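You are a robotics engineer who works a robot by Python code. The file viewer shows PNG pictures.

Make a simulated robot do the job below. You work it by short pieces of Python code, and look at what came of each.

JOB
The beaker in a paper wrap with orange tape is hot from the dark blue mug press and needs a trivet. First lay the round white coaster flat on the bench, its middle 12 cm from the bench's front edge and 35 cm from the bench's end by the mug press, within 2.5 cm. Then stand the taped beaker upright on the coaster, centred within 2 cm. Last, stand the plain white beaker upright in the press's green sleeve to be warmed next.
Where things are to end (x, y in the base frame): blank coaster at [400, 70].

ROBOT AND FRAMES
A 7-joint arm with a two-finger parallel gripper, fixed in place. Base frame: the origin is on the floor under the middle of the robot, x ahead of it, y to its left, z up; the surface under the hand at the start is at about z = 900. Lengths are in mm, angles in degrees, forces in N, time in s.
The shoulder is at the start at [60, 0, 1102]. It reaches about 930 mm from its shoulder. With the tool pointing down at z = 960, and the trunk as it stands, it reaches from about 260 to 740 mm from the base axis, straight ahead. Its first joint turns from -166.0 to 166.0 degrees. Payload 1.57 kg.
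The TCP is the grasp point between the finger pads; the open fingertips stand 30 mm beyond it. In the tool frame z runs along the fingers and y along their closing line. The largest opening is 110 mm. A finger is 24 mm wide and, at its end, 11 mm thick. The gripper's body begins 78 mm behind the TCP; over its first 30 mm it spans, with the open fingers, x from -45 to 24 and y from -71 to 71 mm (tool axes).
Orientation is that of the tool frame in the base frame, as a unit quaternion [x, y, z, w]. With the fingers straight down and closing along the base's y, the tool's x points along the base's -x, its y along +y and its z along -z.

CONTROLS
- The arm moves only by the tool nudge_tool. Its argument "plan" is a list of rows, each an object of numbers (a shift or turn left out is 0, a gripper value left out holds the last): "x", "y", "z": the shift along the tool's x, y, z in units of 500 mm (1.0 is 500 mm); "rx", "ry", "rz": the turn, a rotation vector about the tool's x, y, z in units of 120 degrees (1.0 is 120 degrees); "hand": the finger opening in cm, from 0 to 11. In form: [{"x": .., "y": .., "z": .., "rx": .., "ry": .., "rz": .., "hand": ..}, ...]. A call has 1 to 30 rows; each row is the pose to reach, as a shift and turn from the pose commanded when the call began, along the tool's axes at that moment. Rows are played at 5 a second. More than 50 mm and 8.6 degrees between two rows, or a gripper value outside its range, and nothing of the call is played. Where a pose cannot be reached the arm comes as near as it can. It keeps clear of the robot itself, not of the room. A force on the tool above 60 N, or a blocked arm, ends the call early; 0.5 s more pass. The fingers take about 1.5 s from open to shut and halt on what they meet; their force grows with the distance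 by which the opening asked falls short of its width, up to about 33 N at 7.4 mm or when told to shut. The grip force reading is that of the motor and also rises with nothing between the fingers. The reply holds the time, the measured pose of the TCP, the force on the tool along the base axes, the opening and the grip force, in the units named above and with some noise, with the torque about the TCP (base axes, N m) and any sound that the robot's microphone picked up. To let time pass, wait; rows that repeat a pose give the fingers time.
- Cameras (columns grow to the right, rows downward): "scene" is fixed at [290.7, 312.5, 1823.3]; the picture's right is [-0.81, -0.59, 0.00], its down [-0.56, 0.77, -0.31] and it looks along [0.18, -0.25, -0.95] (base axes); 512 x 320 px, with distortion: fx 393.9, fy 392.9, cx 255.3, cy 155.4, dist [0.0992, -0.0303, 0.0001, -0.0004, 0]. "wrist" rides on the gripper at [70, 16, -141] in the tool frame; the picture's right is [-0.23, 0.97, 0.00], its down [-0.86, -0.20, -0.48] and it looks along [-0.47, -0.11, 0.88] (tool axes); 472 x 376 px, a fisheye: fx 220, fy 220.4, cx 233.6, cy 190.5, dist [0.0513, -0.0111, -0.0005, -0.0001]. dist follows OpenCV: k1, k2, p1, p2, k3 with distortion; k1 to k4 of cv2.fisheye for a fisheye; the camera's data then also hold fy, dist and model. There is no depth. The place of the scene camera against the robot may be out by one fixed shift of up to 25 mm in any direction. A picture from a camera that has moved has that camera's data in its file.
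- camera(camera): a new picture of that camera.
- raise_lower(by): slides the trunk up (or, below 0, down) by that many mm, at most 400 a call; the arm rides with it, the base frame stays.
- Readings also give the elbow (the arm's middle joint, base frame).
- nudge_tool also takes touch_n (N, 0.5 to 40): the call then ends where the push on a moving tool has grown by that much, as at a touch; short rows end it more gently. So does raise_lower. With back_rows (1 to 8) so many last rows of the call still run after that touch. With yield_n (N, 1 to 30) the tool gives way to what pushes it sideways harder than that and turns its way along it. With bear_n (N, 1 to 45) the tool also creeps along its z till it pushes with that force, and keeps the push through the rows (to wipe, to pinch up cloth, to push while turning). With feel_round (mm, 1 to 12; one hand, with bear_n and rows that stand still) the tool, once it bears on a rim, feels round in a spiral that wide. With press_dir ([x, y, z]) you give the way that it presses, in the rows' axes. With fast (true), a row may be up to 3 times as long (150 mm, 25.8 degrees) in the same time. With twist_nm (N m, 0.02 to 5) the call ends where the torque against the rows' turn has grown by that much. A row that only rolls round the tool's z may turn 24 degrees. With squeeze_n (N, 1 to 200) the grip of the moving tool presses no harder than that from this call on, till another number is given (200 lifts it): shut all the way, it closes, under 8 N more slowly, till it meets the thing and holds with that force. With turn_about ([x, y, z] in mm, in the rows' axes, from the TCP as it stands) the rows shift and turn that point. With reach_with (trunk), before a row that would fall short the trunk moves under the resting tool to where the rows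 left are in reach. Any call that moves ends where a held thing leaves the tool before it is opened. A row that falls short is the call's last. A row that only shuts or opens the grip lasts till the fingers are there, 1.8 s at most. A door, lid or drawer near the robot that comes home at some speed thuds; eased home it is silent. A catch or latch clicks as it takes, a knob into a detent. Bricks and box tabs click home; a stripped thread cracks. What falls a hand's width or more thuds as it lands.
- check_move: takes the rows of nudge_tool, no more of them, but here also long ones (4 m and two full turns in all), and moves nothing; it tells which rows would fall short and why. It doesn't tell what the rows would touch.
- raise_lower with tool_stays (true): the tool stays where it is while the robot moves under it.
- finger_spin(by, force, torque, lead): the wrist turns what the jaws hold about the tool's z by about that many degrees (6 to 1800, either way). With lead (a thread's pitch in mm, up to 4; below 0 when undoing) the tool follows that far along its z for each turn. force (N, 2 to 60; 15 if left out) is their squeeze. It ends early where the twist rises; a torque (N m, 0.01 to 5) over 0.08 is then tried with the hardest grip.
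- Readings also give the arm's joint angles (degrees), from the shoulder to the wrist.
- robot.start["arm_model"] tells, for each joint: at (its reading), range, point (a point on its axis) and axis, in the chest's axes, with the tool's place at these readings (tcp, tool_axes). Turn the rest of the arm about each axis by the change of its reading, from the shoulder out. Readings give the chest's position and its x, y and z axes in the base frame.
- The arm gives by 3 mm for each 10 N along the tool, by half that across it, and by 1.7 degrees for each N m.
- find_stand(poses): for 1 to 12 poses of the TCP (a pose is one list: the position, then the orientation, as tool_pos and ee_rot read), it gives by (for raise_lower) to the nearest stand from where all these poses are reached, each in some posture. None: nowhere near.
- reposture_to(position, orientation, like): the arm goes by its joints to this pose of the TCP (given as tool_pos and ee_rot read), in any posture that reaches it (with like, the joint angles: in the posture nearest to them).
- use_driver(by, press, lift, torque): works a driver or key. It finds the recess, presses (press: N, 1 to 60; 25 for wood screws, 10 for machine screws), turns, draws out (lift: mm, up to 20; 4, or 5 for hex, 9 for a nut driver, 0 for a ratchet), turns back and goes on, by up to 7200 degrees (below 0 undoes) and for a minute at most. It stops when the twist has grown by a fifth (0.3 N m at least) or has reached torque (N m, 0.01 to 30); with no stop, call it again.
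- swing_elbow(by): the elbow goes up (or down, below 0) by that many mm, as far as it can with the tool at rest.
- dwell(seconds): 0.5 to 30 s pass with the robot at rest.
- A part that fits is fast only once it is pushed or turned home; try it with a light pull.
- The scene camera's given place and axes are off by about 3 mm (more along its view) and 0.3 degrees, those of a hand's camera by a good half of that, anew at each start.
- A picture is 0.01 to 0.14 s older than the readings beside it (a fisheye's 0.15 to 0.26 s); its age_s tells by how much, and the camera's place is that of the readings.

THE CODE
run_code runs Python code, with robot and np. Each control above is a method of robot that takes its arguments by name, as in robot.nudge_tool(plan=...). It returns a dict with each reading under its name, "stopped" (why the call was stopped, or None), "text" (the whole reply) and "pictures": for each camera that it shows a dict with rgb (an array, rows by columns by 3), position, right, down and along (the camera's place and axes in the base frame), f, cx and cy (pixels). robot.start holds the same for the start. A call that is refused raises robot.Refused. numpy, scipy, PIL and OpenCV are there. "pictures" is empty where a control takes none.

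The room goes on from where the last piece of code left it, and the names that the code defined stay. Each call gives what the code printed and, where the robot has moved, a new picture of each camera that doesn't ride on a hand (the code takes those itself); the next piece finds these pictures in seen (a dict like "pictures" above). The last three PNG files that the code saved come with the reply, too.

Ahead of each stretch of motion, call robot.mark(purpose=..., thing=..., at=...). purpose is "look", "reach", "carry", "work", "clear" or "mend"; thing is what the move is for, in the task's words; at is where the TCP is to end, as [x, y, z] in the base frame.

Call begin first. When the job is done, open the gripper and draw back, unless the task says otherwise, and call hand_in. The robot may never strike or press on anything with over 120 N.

Request:
begin()

```text
The code runs in /workdir/runs/start0.
time_s: 0.0
tool_pos: [523.4, -112.6, 1169.1]
ee_rot: [0.0, 1.0, 0.0, 0.0]
contact_force: [0.4, 0.7, 0.8]
torque: [-0.03, 0.03, 0.0]
finger_gap: 110.1
grip_force: 0.0
joint angles: [14.8, -0.3, 29.4, 61.2, -6.7, 89.8, -8.1]
elbow: [164.6, -29.5, 1376.6]
trunk travel left (down, up): [-509.0, 81.0]
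chest position: [0.2, -0.8, 1103.0]
chest axes: [[1.0, 0.0004, 0.0], [-0.0004, 1.0, 0.0], [0.0, 0.0, 1.0]]
at 0 s; pictures: scene
```

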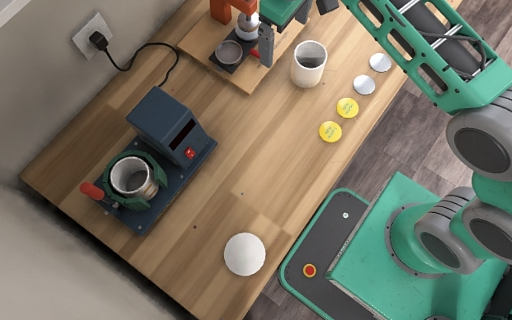

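```python
import cv2, json
from PIL import Image
print({k:v for k,v in robot.start.items() if k not in('pictures',)})
s=robot.camera(camera='scene'); w=robot.camera(camera='wrist')
S=s['pictures']['scene']; W=w['pictures']['wrist']
for p in (S,W): print({k:v for k,v in p.items() if k!='rgb'})
def save(p,name,sc=3,crop=None):
    im=Image.fromarray(p['rgb'] if isinstance(p,dict) else p)
    if crop: im=im.crop(crop)
    im.resize((int(im.width*sc),int(im.height*sc)),Image.BICUBIC).save(name)
save(S,'s.png'); save(W,'w.png')
```

```text
{'stopped': None, 'text': 'time_s: 0.0\ntool_pos: [523.4, -112.6, 1169.1]\nee_rot: [0.0, 1.0, 0.0, 0.0]\ncontact_force: [0.4, 0.7, 0.8]\ntorque: [-0.03, 0.03, 0.0]\nfinger_gap: 110.1\ngrip_force: 0.0\njoint angles: [14.8, -0.3, 29.4, 61.2, -6.7, 89.8, -8.1]\nelbow: [164.6, -29.5, 1376.6]\ntrunk travel left (down, up): [-509.0, 81.0]\nchest position: [0.2, -0.8, 1103.0]\nchest axes: [[1.0, 0.0004, 0.0], [-0.0004, 1.0, 0.0], [0.0, 0.0, 1.0]]', 'time_s': 0.0, 'tool_pos': [523.4, -112.6, 1169.1], 'ee_rot': [0.0, 1.0, 0.0, 0.0], 'contact_force': [0.4, 0.7, 0.8], 'torque': [-0.03, 0.03, 0.0], 'finger_gap': 110.1, 'grip_force': 0.0, 'joint angles': [14.8, -0.3, 29.4, 61.2, -6.7, 89.8, -8.1], 'elbow': [164.6, -29.5, 1376.6], 'trunk travel left (down, up)': [-509.0, 81.0], 'chest position': [0.2, -0.8, 1103.0], 'chest axes': [[1.0, 0.0004, 0.0], [-0.0004, 1.0, 0.0], [0.0, 0.0, 1.0]], 'arm_model': {'at': [14.77, -0.3, 29.35, 61.18, -6.72, 89.76, -8.06], 'range': [[-164.0, 164.0], [-84.0, 118.0], [-26.0, 95.0], [2.0, 147.0], [-84.0, 84.0], [-115.0, 115.0], [-172.0, 172.0]], 'point': [[60.0, 0.0, -164.0], [60.0, 0.0, 0.1], [59.2, 0.2, 156.5], [164.0, -27.5, 275.2], [447.4, -102.2, 311.1], [523.9, -113.0, 310.8], [523.9, -112.9, 240.8]], 'axis': [[0.0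, 0.0, -1.0], [0.2549, 0.967, 0.0], [0.2549, 0.967, 0.0], [0.2549, 0.967, 0.0], [-0.004, 0.0011, -1.0], [0.14, 0.9902, 0.0005], [0.0001, 0.0005, -1.0]], 'slides': [False, False, False, False, False, False, False], 'tcp': [523.9, -112.9, 67.8], 'tool_axes': [[-1.0, -0.0003, -0.0001], [-0.0003, 1.0, 0.0005], [0.0001, 0.0005, -1.0]]}}
{'position': array([ 290.7,  312.5, 1823.3]), 'right': array([-0.8089, -0.588 ,  0.    ]), 'down': array([-0.5585,  0.7683, -0.3127]), 'along': array([ 0.1838, -0.2529, -0.9499]), 'f': 393.9, 'cx': 255.3, 'cy': 155.4, 'fy': 392.9, 'dist': array([ 0.0992, -0.0303,  0.0001, -0.0004,  0.    ]), 'model': 'radial', 'age_s': 0.032}
{'position': array([ 453.4,  -98.7, 1310.2]), 'right': array([ 2.265e-01,  9.740e-01, -1.000e-04]), 'down': array([ 0.8557, -0.1989,  0.4776]), 'along': array([ 0.4653, -0.1083, -0.8786]), 'f': 220.0, 'cx': 233.6, 'cy': 190.5, 'fy': 220.4, 'dist': array([ 0.0513, -0.0111, -0.0005, -0.0001]), 'model': 'fisheye', 'age_s': 0.19}
at 0 s; pictures: s.png, w.png
```

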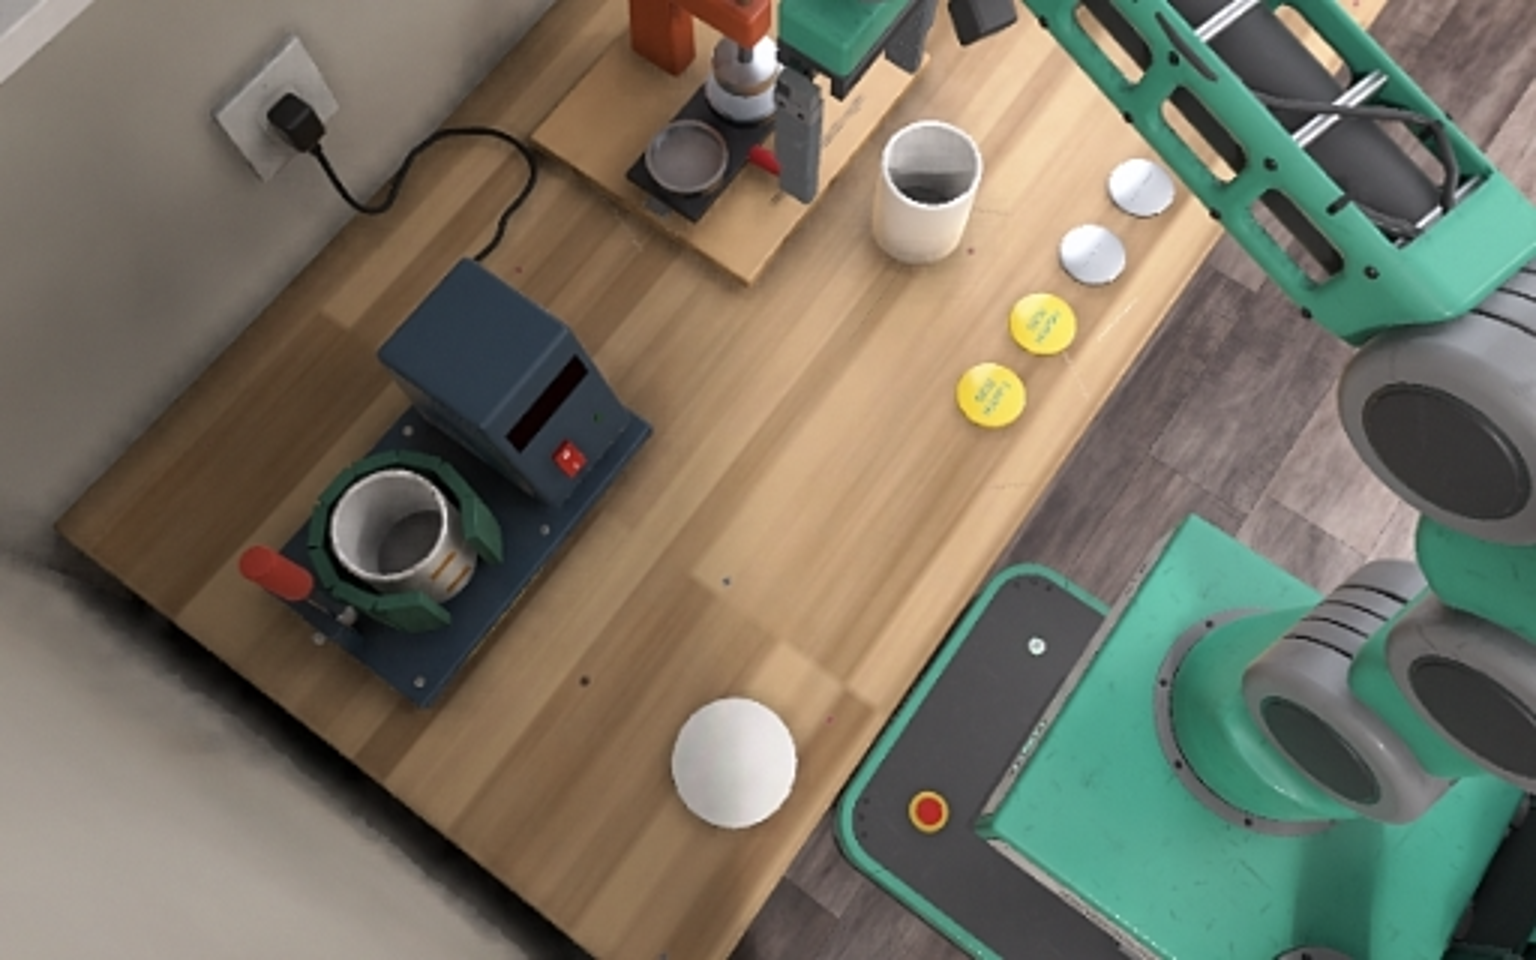

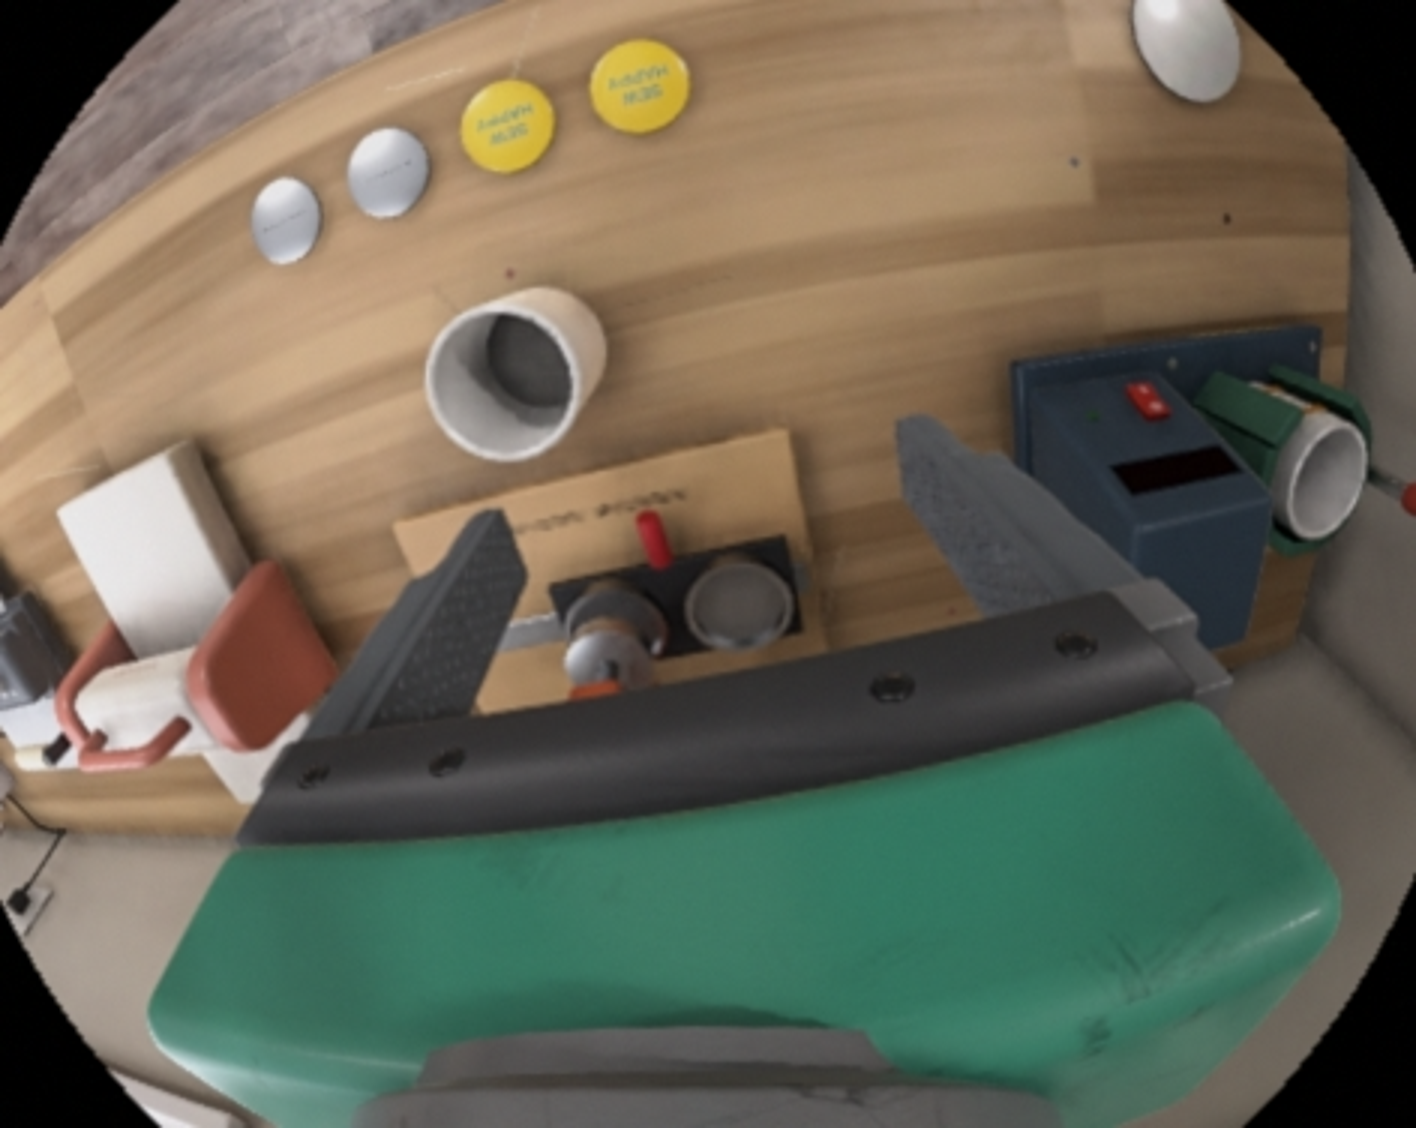

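```python
from scipy.spatial.transform import Rotation as R, Slerp
from scipy.optimize import least_squares
def K(p): return np.array([[p['f'],0,p['cx']],[0,p['fy'],p['cy']],[0,0,1.]])
def A(p): return np.array([p['right'],p['down'],p['along']],float)
def ray(p,uv):
    uv=np.array(uv,float).reshape(-1,1,2)
    if p['model']=='fisheye': n=cv2.fisheye.undistortPoints(uv,K(p),np.array(p['dist'],float))
    else: n=cv2.undistortPoints(uv,K(p),np.array(p['dist'],float))
    n=n.reshape(-1,2); d=np.c_[n,np.ones(len(n))]@A(p)
    return d/np.linalg.norm(d,axis=1)[:,None]
def bp(p,uv,z):
    d=ray(p,uv); o=np.array(p['position'],float)
    return o+d*((z-o[2])/d[:,2])[:,None]
def proj(p,X):
    X=(np.array(X,float).reshape(-1,3)-p['position'])@A(p).T
    if p['model']=='fisheye':
        r=np.hypot(X[:,0],X[:,1]); th=np.arctan2(r,X[:,2]); k=p['dist']
        td=th*(1+k[0]*th**2+k[1]*th**4+k[2]*th**6+k[3]*th**8)
        return np.c_[p['f']*td*X[:,0]/r+p['cx'],p['fy']*td*X[:,1]/r+p['cy']]
    return cv2.projectPoints(X,np.zeros(3),np.zeros(3),K(p),np.array(p['dist'],float))[0].reshape(-1,2)
def snap(c,n=6):
    ps=[robot.camera(camera=c)['pictures'][c] for i in range(n)]
    p=dict(ps[-1]); p['rgb']=np.mean([q['rgb'] for q in ps],0).round().astype(np.uint8)
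    for k in('position','right','down','along'): p[k]=np.mean([q[k] for q in ps],0)
    return p
def grid(p,name,crop,sc=8,step=10,pts=None,gam=1.0):
    x0,y0,x1,y1=crop
    rgb=p['rgb'] if gam==1 else (255*(p['rgb']/255.)**gam).astype(np.uint8)
    im=cv2.resize(rgb[y0:y1,x0:x1],None,fx=sc,fy=sc,interpolation=cv2.INTER_CUBIC).copy()
    for x in range((x0//step+1)*step,x1,step):
        X=int((x-x0+.5)*sc); cv2.line(im,(X,0),(X,10),(255,255,0),1); cv2.putText(im,str(x),(X-12,22),0,.4,(255,255,0),1)
        for y in range((y0//step+1)*step,y1,step): cv2.circle(im,(X,int((y-y0+.5)*sc)),1,(0,255,255),-1)
    for y in range((y0//step+1)*step,y1,step):
        Y=int((y-y0+.5)*sc); cv2.line(im,(0,Y),(10,Y),(255,255,0),1); cv2.putText(im,str(y),(12,Y+4),0,.4,(255,255,0),1)
    if pts is not None:
        for u,v in pts: cv2.circle(im,(int((u-x0+.5)*sc),int((v-y0+.5)*sc)),1,(255,0,255),-1)
    Image.fromarray(im).save(name)
S0=snap('scene');W0=snap('wrist')
print(W0['position'], robot.camera(camera='scene')['text'])
grid(S0,'a.png',(70,75,230,245),7,gam=.7)
grid(S0,'b.png',(200,170,320,320),7)
grid(W0,'c.png',(330,0,472,230),5,gam=.7)
print(bp(S0,[[244.5,254],[330,131.5],[347.3,107.5],[364,84.3],[380,62],[242,193.3],[194.5,226.5],[323,83.3]],900))
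print(bp(W0,[[395,13],[213,28.5],[169,41.7],[129,57],[95,73],[357.7,53.7],[408.7,72.5],[169.7,90.7]],900))
```

```text
[ 453.4  -98.7 1310.2] taken
[[ 350.46068101  271.83101259  900.        ]
 [ 354.96893279  -94.70179365  900.        ]
 [ 355.20472798 -175.9095022   900.        ]
 [ 355.59338828 -256.89825244  900.        ]
 [ 356.17546814 -336.95131035  900.        ]
 [ 438.86055219  162.66761152  900.        ]
 [ 481.05672543  290.10351833  900.        ]
 [ 443.1888844  -197.87751645  900.        ]]
[[ 353.34963057  253.36377502  900.        ]
 [ 355.32209387 -112.20332702  900.        ]
 [ 355.53737875 -192.55711069  900.        ]
 [ 355.42278487 -273.44363282  900.        ]
 [ 355.54195704 -353.77568741  900.        ]
 [ 438.66295759  144.41248304  900.        ]
 [ 479.9463914   272.07308819  900.        ]
 [ 442.64145485 -215.99628661  900.        ]]
at 0 s; pictures: a.png, b.png, c.png
```

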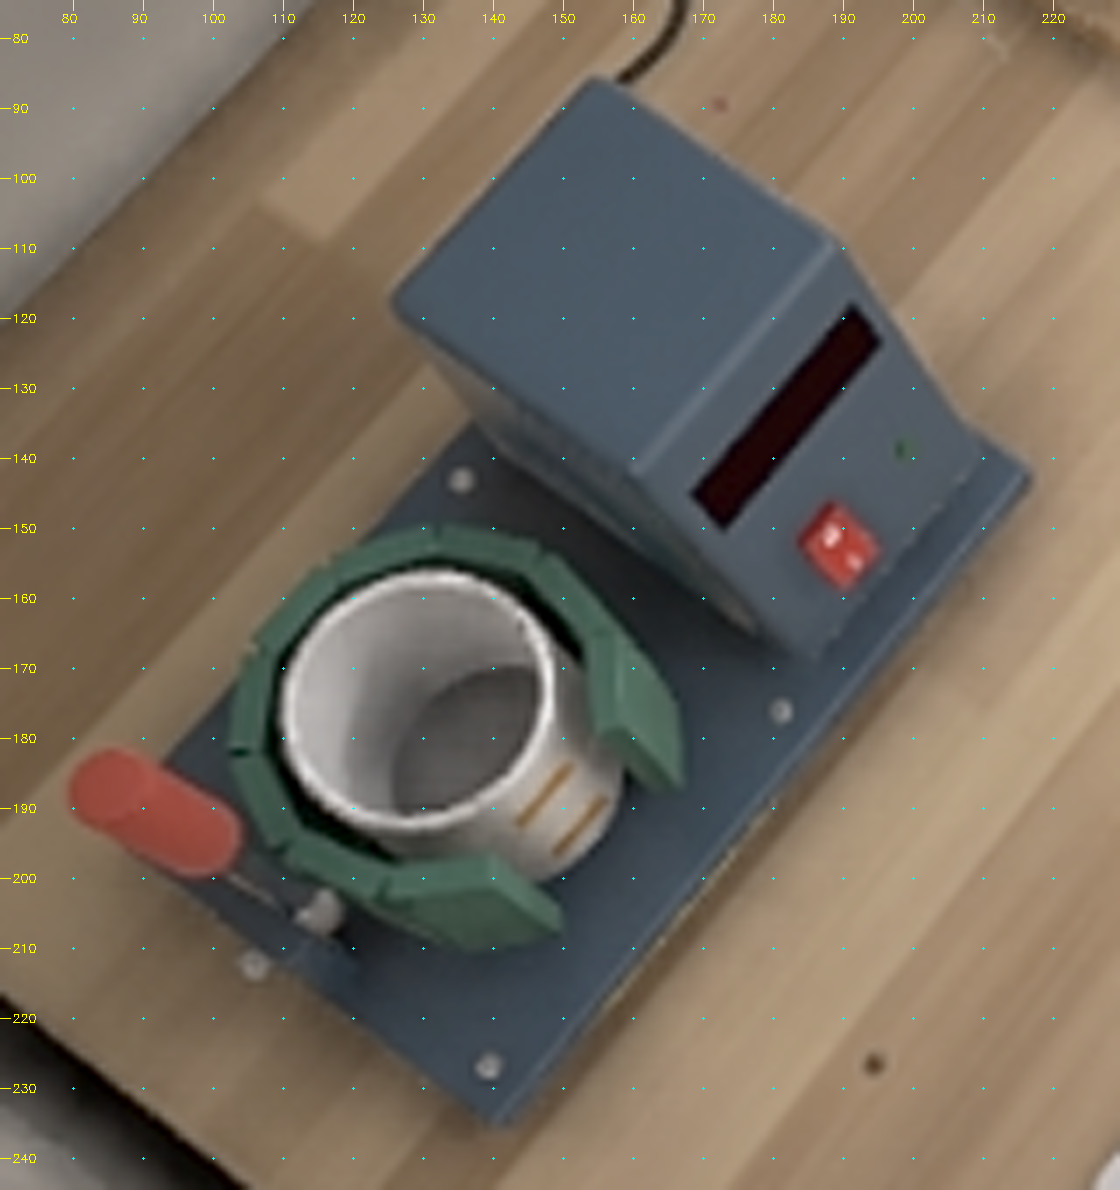

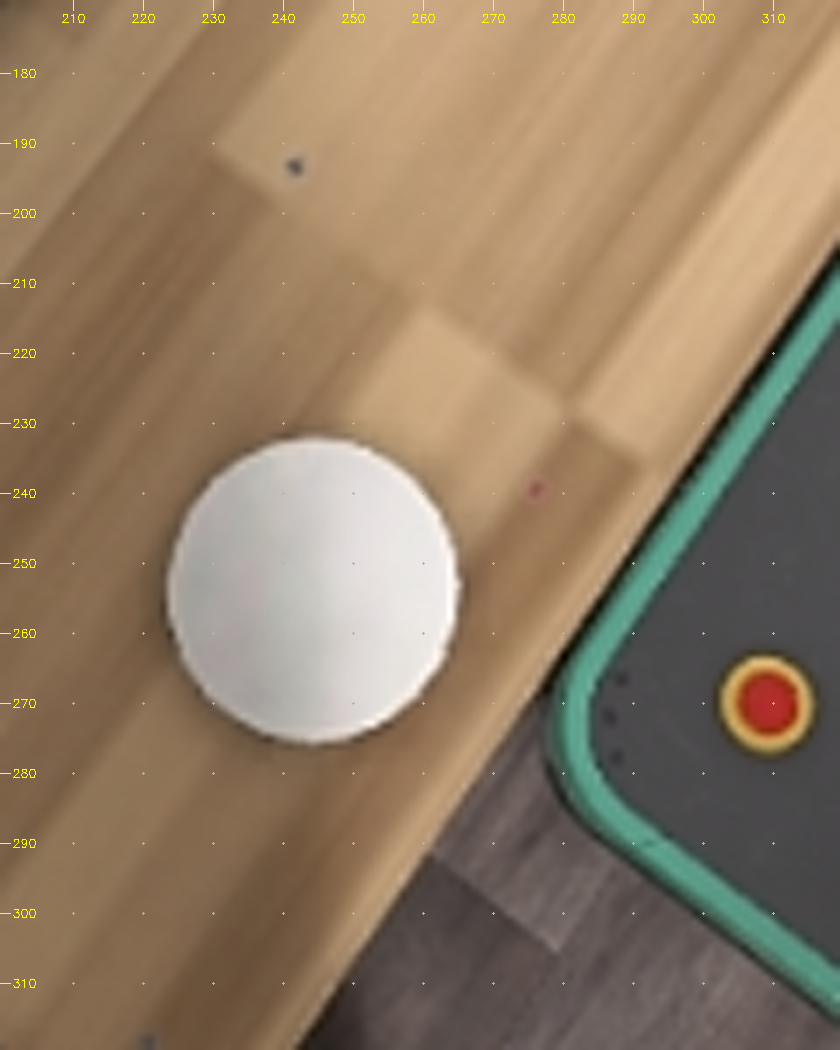

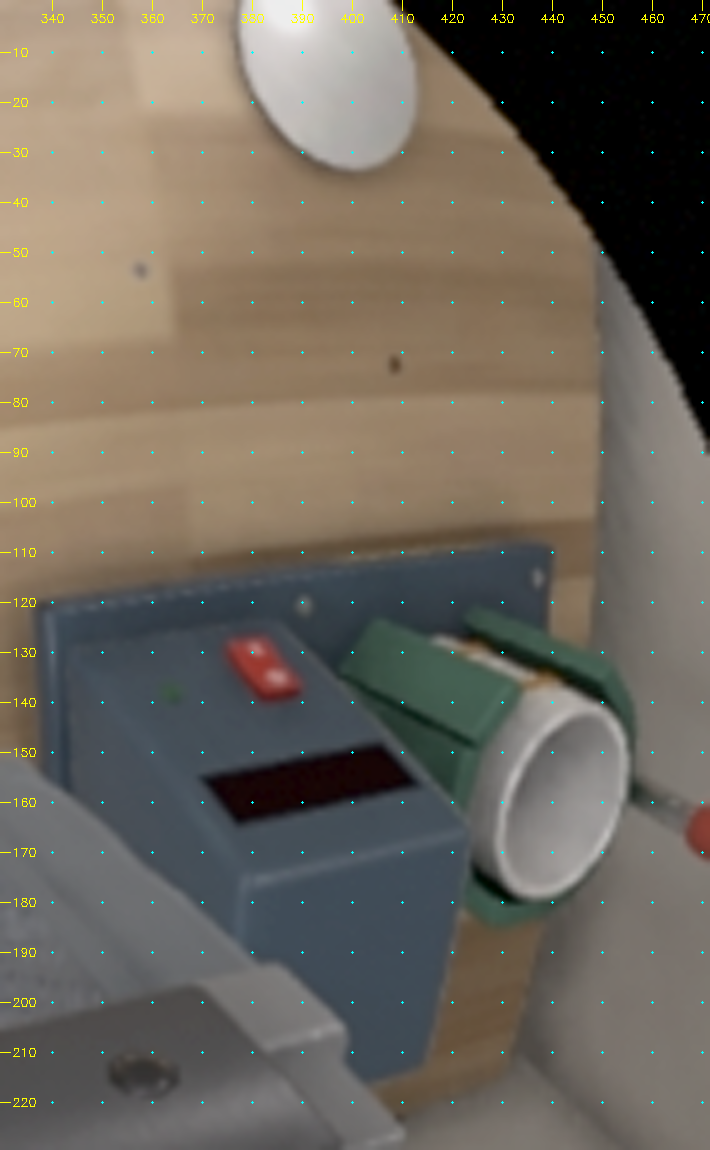

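```python
np.set_printoptions(precision=1,suppress=True)
su=np.array([[330,131.5],[347.3,107.5],[364,84.3],[380,62],[241.7,193.3],[194.4,226.5],[323,83.3]])
wu=np.array([[213,28.5],[169,41.7],[129,57],[95,73],[357.7,53.7],[408.5,72.5],[169.7,90.7]])
zs=np.array([904]*4+[900]*3)
def f(x):
    p=dict(S0);p['position']=S0['position']+x
    return np.concatenate([(bp(p,a,z)-bp(W0,b,z))[0,:2] for a,b,z in zip(su,wu,zs)])
r=least_squares(f,[0,-18,0]);print(r.x,r.fun); SH=r.x
def fix(p):
    q=dict(p);q['position']=np.array(p['position'])+SH;return q
S1=fix(S0)
def tri(obs):
    M=np.zeros((3,3));b=np.zeros(3)
    for p,uv in obs:
        d=ray(p,uv)[0];P=np.eye(3)-np.outer(d,d);M+=P;b+=P@p['position']
    X=np.linalg.solve(M,b)
    return X,[ (proj(p,X)[0]-uv) for p,uv in obs]
for n,a,b in [('screw mid',(181.2,176.2),(390.3,120.6)),('screw end',(139.4,226.8),(437,115)),('box top front L',(160.5,142),(423,165.5)),('box top front R',(189,109),(378.5,175.5)),('plate corner',(217,142.5),(338,120)),('sleeve tip R top',(157,179.5),(432,138)),('sleeve tip R bot',(167,187),(405,123.5)),('led',(198.3,138.6),(364,138))]:
    print(n,*tri([(S1,a),(W0,b)]))
print('front edge',bp(S1,[[243,319],[261,291],[335,185],[408,80]],900))
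print('end',bp(S1,[[19,175],[70,216.5],[105,244],[178,305]],900))
def circ(c,r,n=90):
    t=np.linspace(0,2*np.pi,n,endpoint=False);return np.c_[c[0]+r*np.cos(t),c[1]+r*np.sin(t),np.full(n,c[2])]
def fitc(obs,x0,z=None):
    def f(x):
        zz=x[2] if z is None else z
        o=[]
        for p,uv in obs:
            P=bp(p,uv,zz);o.append(np.hypot(P[:,0]-x[0],P[:,1]-x[1])-x[3])
        return np.concatenate(o)
    r=least_squares(f,x0);return r.x,r.fun
print('hot rim',*fitc([(S1,[[131,157],[110.5,176],[128,192],[147.8,173],[116,163.5],[143,162],[142.5,186],[115,187]]),(W0,[[447,142],[454.7,153],[438,178.5],[429,167],[434,151],[450,169]])],[620,290,1010,40]))
print('coaster',*fitc([(S1,[[244.5,232],[223.5,254],[244.5,275.7],[265.2,254]]),(W0,[[377,7],[400,33.5],[413,17],[384,25]])],[350,250,905,50]))
grid(S0,'a.png',(270,20,350,110),10)
grid(W0,'b.png',(130,80,220,170),10)
```

```text
[  0.7 -19.5  -3.2] [-1.1  1.  -1.1  0.  -0.6 -0.3 -0.1 -0.1  0.9 -0.3  1.3 -0.7  0.7  0.4]
screw mid [574.7 198.1 922.9] [array([0.2, 0.2]), array([0. , 0.4])]
screw end [574.7 343.  923.4] [array([0.3, 0.2]), array([0. , 0.3])]
box top front L [ 617.3  179.2 1047.5] [array([0., 0.]), array([-0.,  0.])]
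box top front R [ 617.1   85.9 1047.2] [array([0.1, 0.1]), array([-0. ,  0.1])]
plate corner [560.9  80.  914.5] [array([0.3, 0.3]), array([0.1, 0.5])]
sleeve tip R top [ 589.4  241.9 1002.9] [array([-0.8, -0.7]), array([-0.1, -1.3])]
sleeve tip R bot [584.3 237.5 924.9] [array([0.1, 0.1]), array([0. , 0.2])]
led [587.8 109.1 961.8] [array([0.3, 0.3]), array([0. , 0.5])]
front edge [[ 274.1  361.3  900. ]
 [ 275.3  293.7  900. ]
 [ 271.5   -3.6  900. ]
 [ 271.5 -349.7  900. ]]
end [[889.6 413.5 900. ]
 [725.9 417.1 900. ]
 [619.3 417.2 900. ]
 [404.1 420.8 900. ]]
hot rim [ 635.5  267.9 1017.3   38.3] [-0.3 -0.3 -0.4 -0.2 -0.4 -1.   0.7 -0.7 -1.   0.8 -0.   1.   0.8  0.9]
coaster [351.5 251.7 905.4  47.3] [-0.  -0.4  0.  -0.6  0.  -1.1  0.9  1.2]
at 0 s; pictures: a.png, b.png
```

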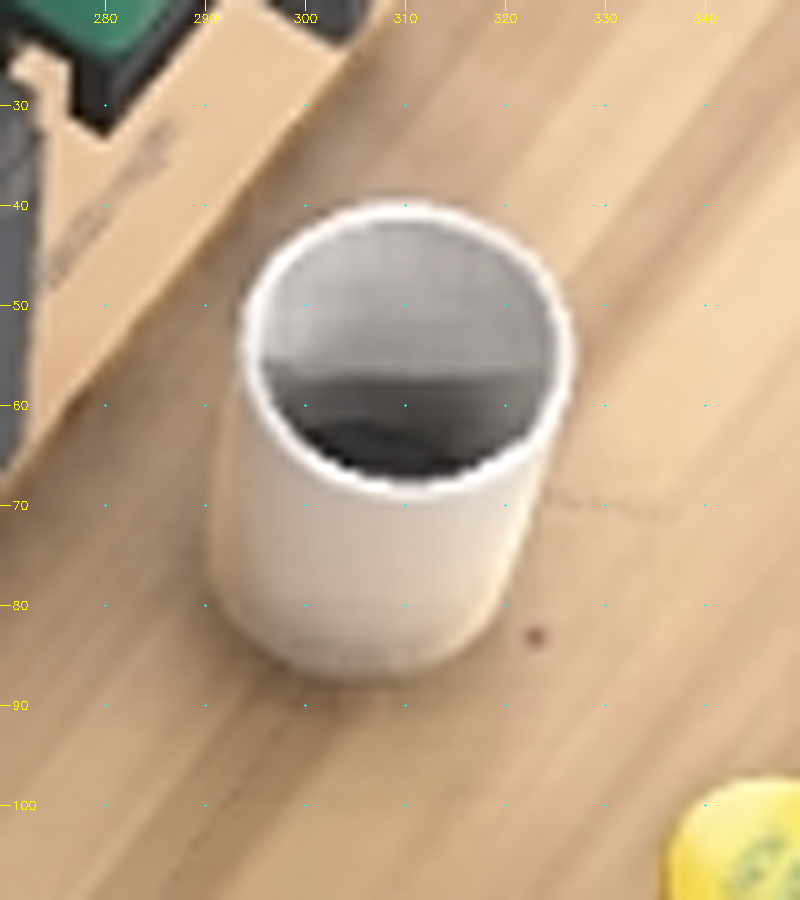

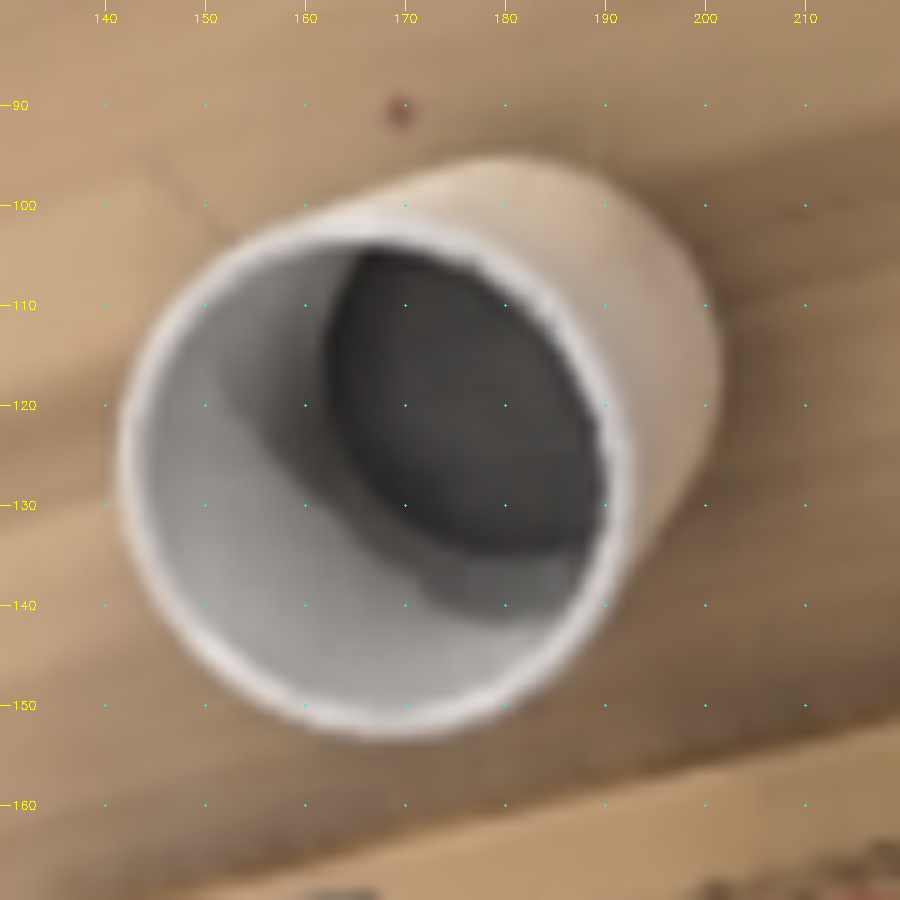

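```python
print('plain rim mid',*fitc([(S1,[[310,40.5],[294.6,53],[310,68.3],[326,55]]),(W0,[[142.3,124],[166,102.5],[191.4,127],[169,152],[150.5,144.5],[183.5,109]])],[490,-200,995,40]))
print('plain rim outer',*fitc([(W0,[[141,124],[192.8,127],[169,153.7],[149.5,145.6],[148,108]])],[490,-200,995,40],z=996))
print('plain bottom',*fitc([(S1,[[305,87.3],[292,80],[317,83]]),(W0,[[181,95],[195,101.5],[201.7,116]])],[490,-200,900,40],z=900))
for z in (995,1000,1005):
  print('sleeve outer',*fitc([(S1,[[132.5,149.5],[116.5,154.5],[105.5,167],[102.5,182],[108.5,196.5],[147.5,152.5]])],[635,268,1000,55],z=z))
  print('sleeve inner',*fitc([(S1,[[132.5,154],[118.5,158.5],[109.5,169],[107.5,182],[112,194],[125,197.5],[145,156],[153,167]])],[635,268,1000,55],z=z))
  print(bp(S1,[[154.5,179.5],[159,179.5],[140,197],[139,201]],z))
print('lever', tri([(S1,(98,193.5)),(W0,(470.5,166))]), bp(S1,[[115,205]],960),bp(S1,[[115,205]],980))
for z in (1060,1080,1100,1120,1140): print(bp(S1,[[85.3,187.5],[98,193.5]],z))
grid(S0,'a.png',(72,135,182,240),10,gam=.55)
grid(S0,'b.png',(0,130,260,320),5,step=20,gam=.7)
```

```text
plain rim mid [ 495.3 -210.8  994.    37.9] [-0.3 -0.7  0.1 -0.3  0.5 -0.6  0.2  0.4  0.1  0.6]
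plain rim outer [ 495.4 -210.3  995.    40.2] [ 0.  -0.1  0.2 -0.2  0.1]
plain bottom [ 495.3 -211.   900.    39.8] [-1.5 -0.6 -0.7  1.3  0.6  1. ]
sleeve outer [ 637.8  267.6 1000.    61.4] [-0.2  0.6 -0.2 -0.5  0.3 -0.1]
sleeve inner [ 639.9  267.7 1000.    49.9] [-0.5 -0.4 -0.7 -0.5  3.1 -2.   1.8 -0.7]
[[594.  244.7 995. ]
 [586.2 239.1 995. ]
 [593.5 291.4 995. ]
 [589.4 299.1 995. ]]
sleeve outer [ 635.7  267.8 1000.    61. ] [-0.2  0.6 -0.2 -0.5  0.3 -0.1]
sleeve inner [ 637.8  267.8 1000.    49.6] [-0.5 -0.4 -0.7 -0.5  3.  -1.9  1.8 -0.7]
[[ 592.2  245.  1000. ]
 [ 584.5  239.5 1000. ]
 [ 591.6  291.5 1000. ]
 [ 587.6  299.1 1000. ]]
sleeve outer [ 633.6  267.9 1000.    60.6] [-0.2  0.6 -0.2 -0.5  0.3 -0.1]
sleeve inner [ 635.7  268.  1000.    49.3] [-0.5 -0.4 -0.7 -0.5  3.  -1.9  1.8 -0.7]
[[ 590.3  245.3 1005. ]
 [ 582.7  239.8 1005. ]
 [ 589.8  291.5 1005. ]
 [ 585.8  299.  1005. ]]
lever (array([ 645.6,  333.7, 1045.9]), [array([0.1, 0.1]), array([-0. ,  0.1])]) [[638.  335.9 960. ]] [[629.9 334.9 980. ]]
[[ 667.1  338.2 1060. ]
 [ 639.3  333.  1060. ]]
[[ 657.2  337.  1080. ]
 [ 630.2  331.9 1080. ]]
[[ 647.3  335.9 1100. ]
 [ 621.   330.9 1100. ]]
[[ 637.4  334.7 1120. ]
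 [ 611.8  329.8 1120. ]]
[[ 627.6  333.5 1140. ]
 [ 602.7  328.8 1140. ]]
at 0 s; pictures: a.png, b.png
```

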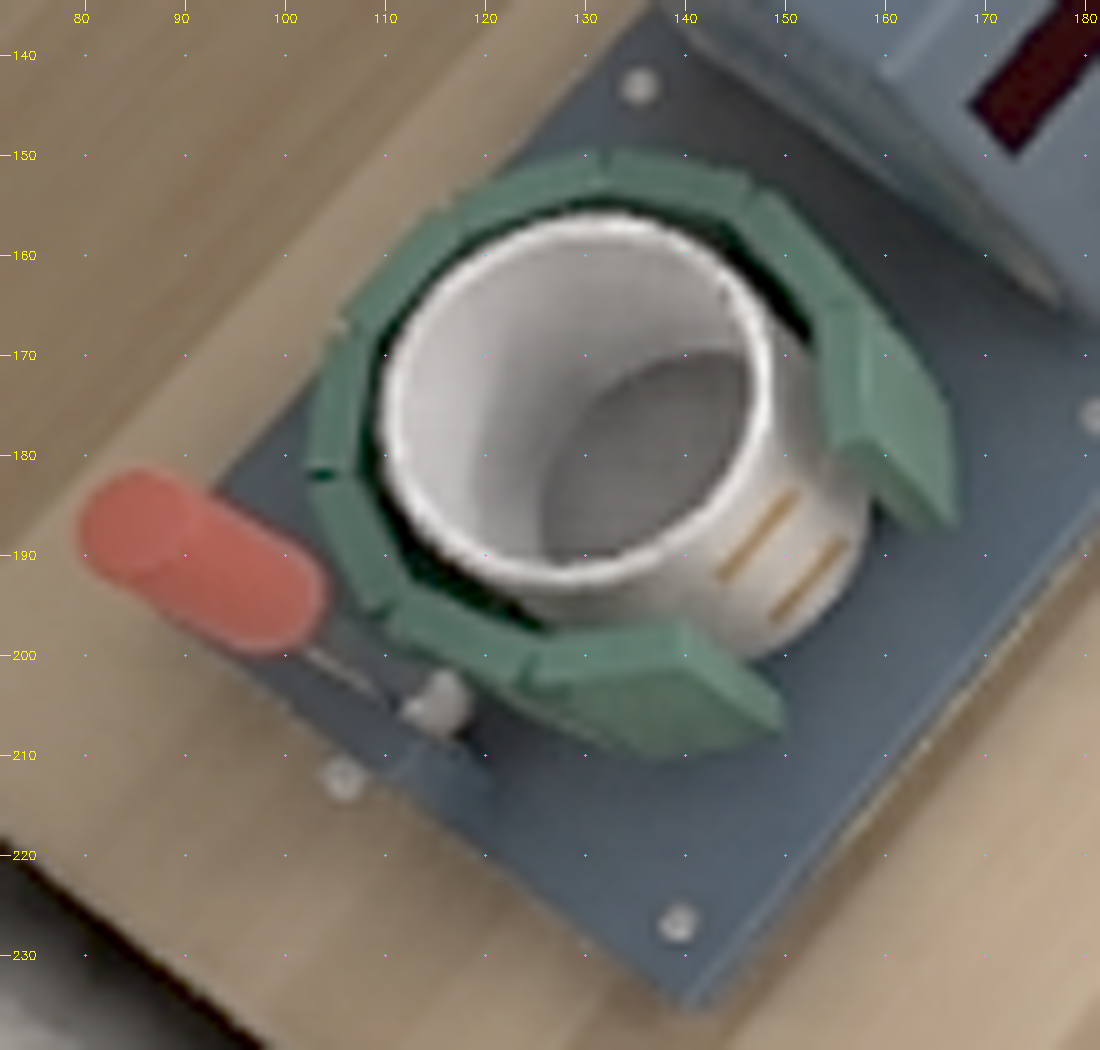

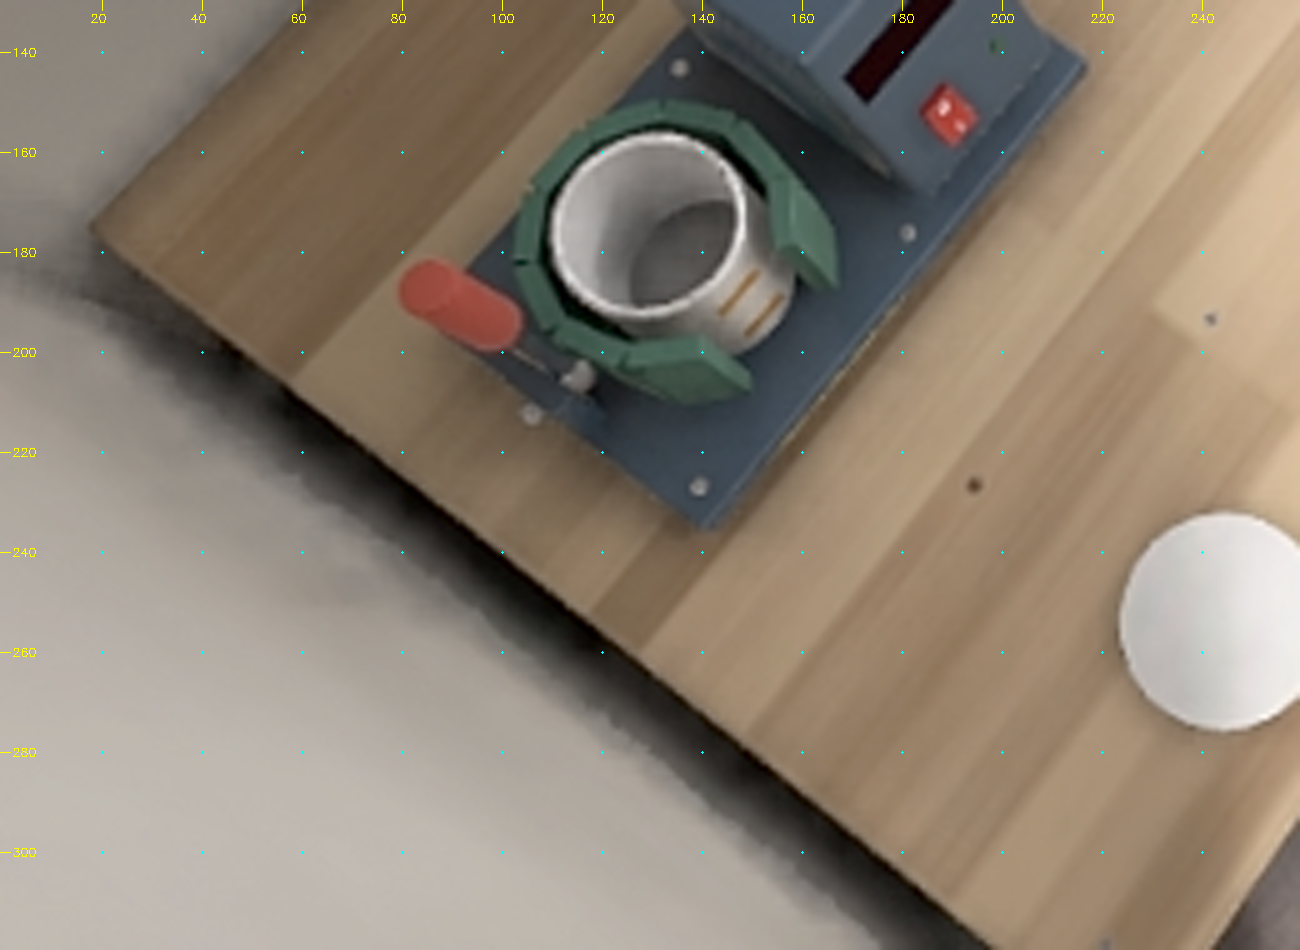

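```python
from scipy.interpolate import CubicSpline
R0=R.from_quat([0,1,0,0])
def Ry(yaw): return R.from_euler('z',yaw,degrees=True)*R0
cmd={'p':np.array([523.4,-112.6,1169.1]),'yaw':0.0,'hand':11.0}
def row(p,yaw,hand=None):
    Rc=Ry(cmd['yaw']); d=Rc.inv().apply(np.array(p,float)-cmd['p'])/500
    rv=(Rc.inv()*Ry(yaw)).as_rotvec(degrees=True)/120
    r=dict(x=d[0],y=d[1],z=d[2],rx=rv[0],ry=rv[1],rz=rv[2])
    if hand is not None: r['hand']=hand
    return {k:float(v) for k,v in r.items()}
def curve(wps,rad=40):
    P=[np.array(w,float) for w in wps]; out=[P[0]]
    for i in range(1,len(P)-1):
        a,b,c=P[i-1],P[i],P[i+1]; ra=rad[i-1] if hasattr(rad,'__len__') else rad
        la=np.linalg.norm(a-b);lc=np.linalg.norm(c-b)
        s=b+(a-b)/la*min(ra,la*(1 if i==1 else .5)); e=b+(c-b)/lc*min(ra,lc*(1 if i==len(P)-2 else .5))
        for t in np.linspace(0,1,20): out.append((1-t)**2*s+2*t*(1-t)*b+t*t*e)
    out.append(P[-1]); out=np.array(out)
    L=np.r_[0,np.cumsum(np.linalg.norm(np.diff(out,axis=0),axis=1))]
    return out,L
def path(wps,yaw=None,hand=None,step=38,rad=40,yr=(0,1),hr=(0,1),ramp=3):
    out,L=curve([cmd['p']]+list(wps),rad)
    yaw=cmd['yaw'] if yaw is None else yaw
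    for n in range(2,31):
        v=np.minimum(1,np.minimum(np.arange(n)+.6,np.arange(n)[::-1]+.6)/ramp); s=np.cumsum(v)/v.sum()
        fy=np.clip((s-yr[0])/(yr[1]-yr[0]),0,1); Y=cmd['yaw']+(yaw-cmd['yaw'])*fy
        if (v/v.sum()).max()*L[-1]<=step and np.abs(np.diff(np.r_[cmd['yaw'],Y])).max()<=8.2: break
    pts=np.c_[[np.interp(s*L[-1],L,out[:,k]) for k in range(3)]].T
    H=[None]*n if hand is None else cmd['hand']+(hand-cmd['hand'])*np.clip((s-hr[0])/(hr[1]-hr[0]),0,1)
    return [row(p,y,h) for p,y,h in zip(pts,Y,H)],pts,yaw
def show(r): print({k:r.get(k) for k in('stopped','time_s','tool_pos','ee_rot','contact_force','torque','finger_gap','grip_force','joint angles','elbow','chest position')}, [l for l in r['text'].split('\n') if 'sound' in l.lower() or 'heard' in l.lower() or 'short' in l.lower()])
def go(wps,yaw=None,hand=None,step=38,rad=40,yr=(0,1),hr=(0,1),ramp=3,**kw):
    rows,pts,yaw=path(wps,yaw,hand,step,rad,yr,hr,ramp)
    r=robot.nudge_tool(plan=rows,**kw); show(r)
    cmd['p']=pts[-1] if not r['stopped'] else np.array(r['tool_pos']); cmd['yaw']=yaw
    if hand is not None: cmd['hand']=hand
    if r['stopped']: print(r['text'])
    return r
def grip(h,**kw):
    r=robot.nudge_tool(plan=[{'hand':h}],**kw); cmd['hand']=h; show(r); return r
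def pose(p,y): return list(map(float,p))+list(map(float,Ry(y).as_quat()))
seq=[([351.5,252,990],40),([351.5,252,931],40),([400,70,931],40),([480,150,1090],70),([635.5,268,1090],90),([635.5,268,1034],90),([635.5,268,1140],90),([520,200,1140],80),([400,70,1018],70),([495,-211,1070],70),([495,-211,1012],70),([480,100,1140],80)]
print(robot.check_move(plan=[row(p,y) for p,y in seq])['text'])
print(robot.find_stand(poses=[pose(p,y) for p,y in seq])['text'])
```

```text
would fall short: row 7 (row 7: the arm is stretched; short by 11.0 mm and 0.0 degrees; another posture of the arm reaches the last pose; with reach_with the robot looks for a place from which the rows are in reach)
by: None
at 0 s; pictures: scene
```

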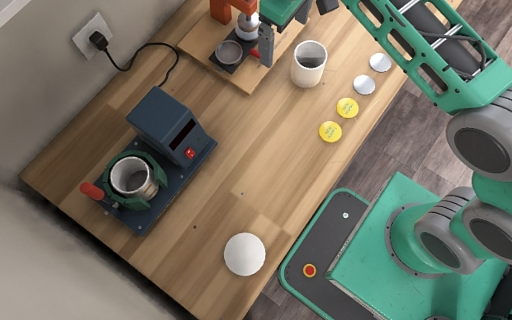

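```python
for z in (1100,1110,1120,1125,1130,1140,1160):
    print(z, robot.check_move(plan=[row([635.5,268,1034],90),row([635.5,268,z],90)])['text'], '|', robot.find_stand(poses=[pose([635.5,268,z],90)])['text'])
for ps in ([0,1,2],[1,6],[2,6],[5,6],[6,8,10],[3,4,7,9,11]):
    print(ps, robot.find_stand(poses=[pose(*seq[i]) for i in ps])['text'])
```

```text
1100 every row is in reach | by: None
1110 every row is in reach | by: None
1120 every row is in reach | by: None
1125 every row is in reach | by: None
1130 every row is in reach | by: None
1140 would fall short: row 2 (row 2: the arm is stretched; short by 13.0 mm and 0.0 degrees; the last pose is in reach with the trunk moved by 50.0 mm; with reach_with the robot looks for a place from which the rows are in reach) | by: None
1160 would fall short: row 2 (row 2: the arm is stretched; short by 32.0 mm and 0.0 degrees; the last pose is in reach with the trunk moved by 50.0 mm; with reach_with the robot looks for a place from which the rows are in reach) | by: None
[0, 1, 2] by: 0.0
[1, 6] by: None
[2, 6] by: None
[5, 6] by: None
[6, 8, 10] by: None
[3, 4, 7, 9, 11] by: None
at 0 s; pictures: scene
```

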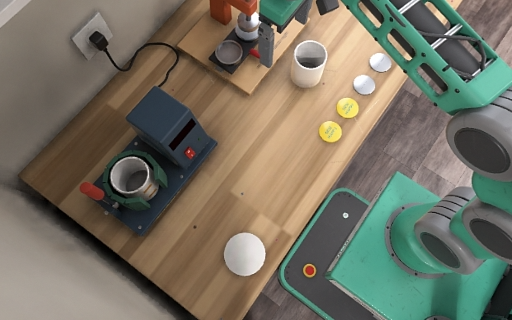

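```python
robot.mark(purpose='reach',thing='round white coaster',at=[351.5,252,931])
r=go([[351.5,252,1040],[351.5,252,975]],yaw=40,step=44,rad=90)
W1=snap('wrist');print(W1['position'])
grid(W1,'a.png',(100,40,400,280),4,step=20,pts=proj(W1,circ([351.5,251.7,905],47.5)))
```

```text
{'stopped': None, 'time_s': 3.2, 'tool_pos': [352.9, 251.5, 975.7], 'ee_rot': [-0.343, 0.939, 0.0, -0.002], 'contact_force': [0.1, -0.7, -0.2], 'torque': [0.01, 0.01, -0.04], 'finger_gap': 110.1, 'grip_force': 0.1, 'joint angles': [-40.7, -20.4, 46.6, 94.2, -0.1, 59.7, 0.5], 'elbow': [93.9, 31.9, 1375.3], 'chest position': [0.2, -0.1, 1103.3]} []
[ 289.   217.8 1116. ]
at 3 s; pictures: scene, a.png
```

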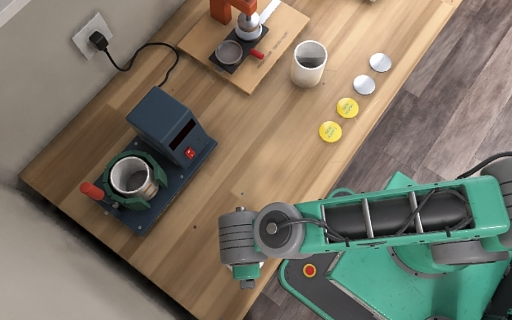

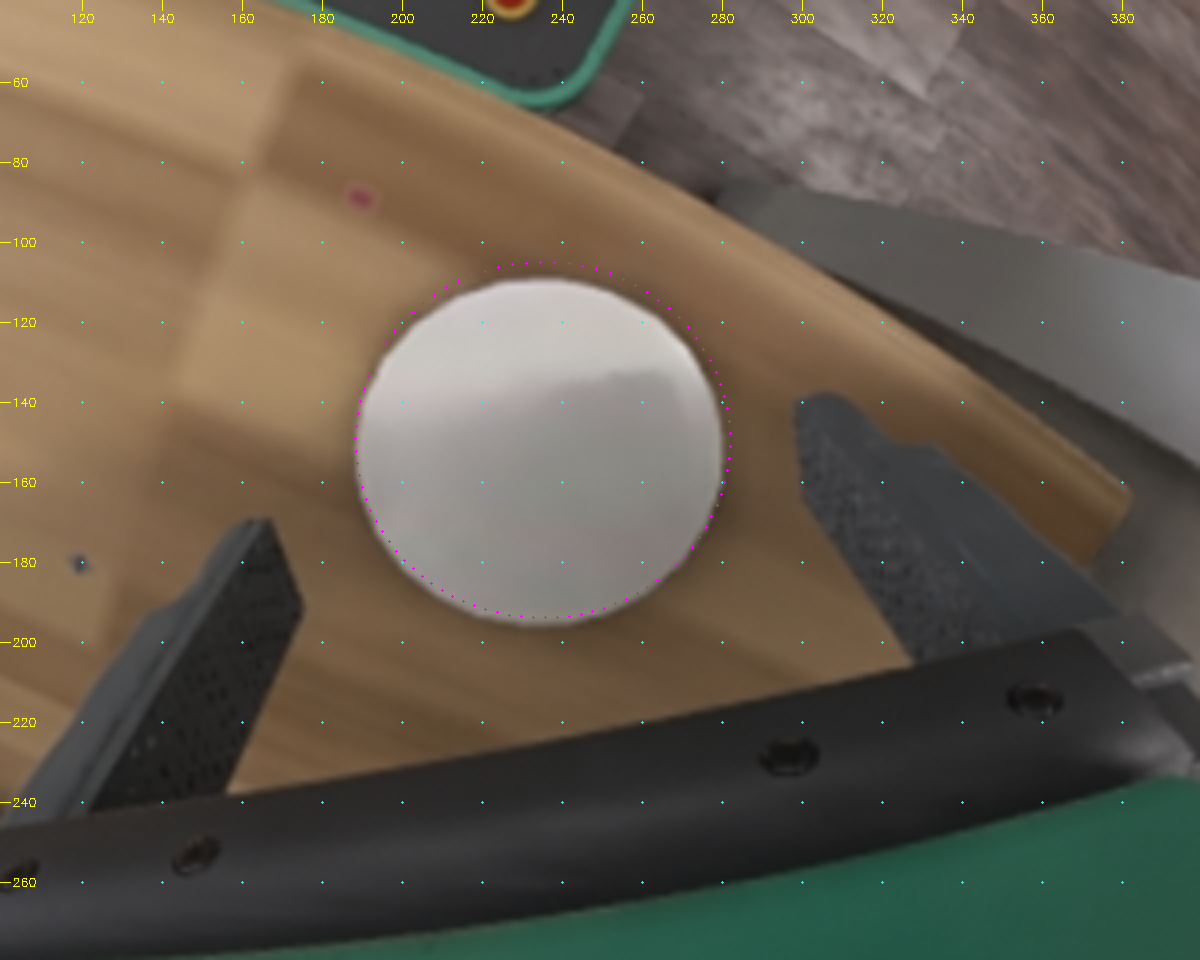

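```python
from scipy.ndimage import map_coordinates, gaussian_filter1d
def edge(p,c,r,w=7,n=48,ch=2,sign=-1):
    im=p['rgb'][:,:,ch].astype(float);o=[]
    for t in np.linspace(0,2*np.pi,n,endpoint=False):
        rr=np.linspace(r-w,r+w,71);uv=proj(p,np.c_[c[0]+rr*np.cos(t),c[1]+rr*np.sin(t),np.full(71,c[2])])
        g=sign*np.gradient(gaussian_filter1d(map_coordinates(im,uv.T[::-1],order=1),3));o.append(uv[np.argmax(g)])
    return np.array(o)
e1=edge(W1,[353,252,905],47); e0=edge(S1,[351.5,252,905],47)
for z in (902,905,908): print(fitc([(W1,e1)],[350,250,z,47],z=z)[0],fitc([(S1,e0)],[350,250,z,47],z=z)[0])
print(tri([(W1,(119,180.4)),(W0,(357.7,53.7))]), tri([(W1,(119,180.4)),(S1,(241.7,193.3))]))
print(bp(W1,[[189.6,89],[119,180.4],[382.5,163],[280,91],[220,63]],900),bp(S1,[[276,239.4],[241.7,193.3]],900))
def toolpts(r,P): return np.array(r['tool_pos'])+R.from_quat(r['ee_rot']).apply(P)
print(proj(W1,toolpts(r,[[12,55,30],[-12,55,30],[12,-55,30],[-12,-55,30]])))
save(W1,'w.png')
```

```text
[355.6 252.8 901.6  47.3] [351.9 251.7 905.9  46.7]
[354.7 252.3 905.   46.7] [351.7 251.9 905.   46.6]
[353.8 251.8 915.8  46. ] [351.5 252.  911.9  46.4]
(array([439.9, 144.5, 902. ]), [array([-0.3, -1.3]), array([0.6, 0.6])]) (array([439. , 145.6, 905. ]), [array([-0.5, -0.3]), array([-0.2,  0.2])])
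[[314.9 184.1 900. ]
 [442.7 144.5 900. ]
 [278.1 413.2 900. ]
 [277.3 261.4 900. ]
 [280.5 199.3 900. ]] [[311.9 184.2 900. ]
 [439.6 144.1 900. ]]
[[297.2 142.8]
 [300.1 169.3]
 [169.3 170.7]
 [178.4 194.3]]
at 3 s; pictures: w.png
```

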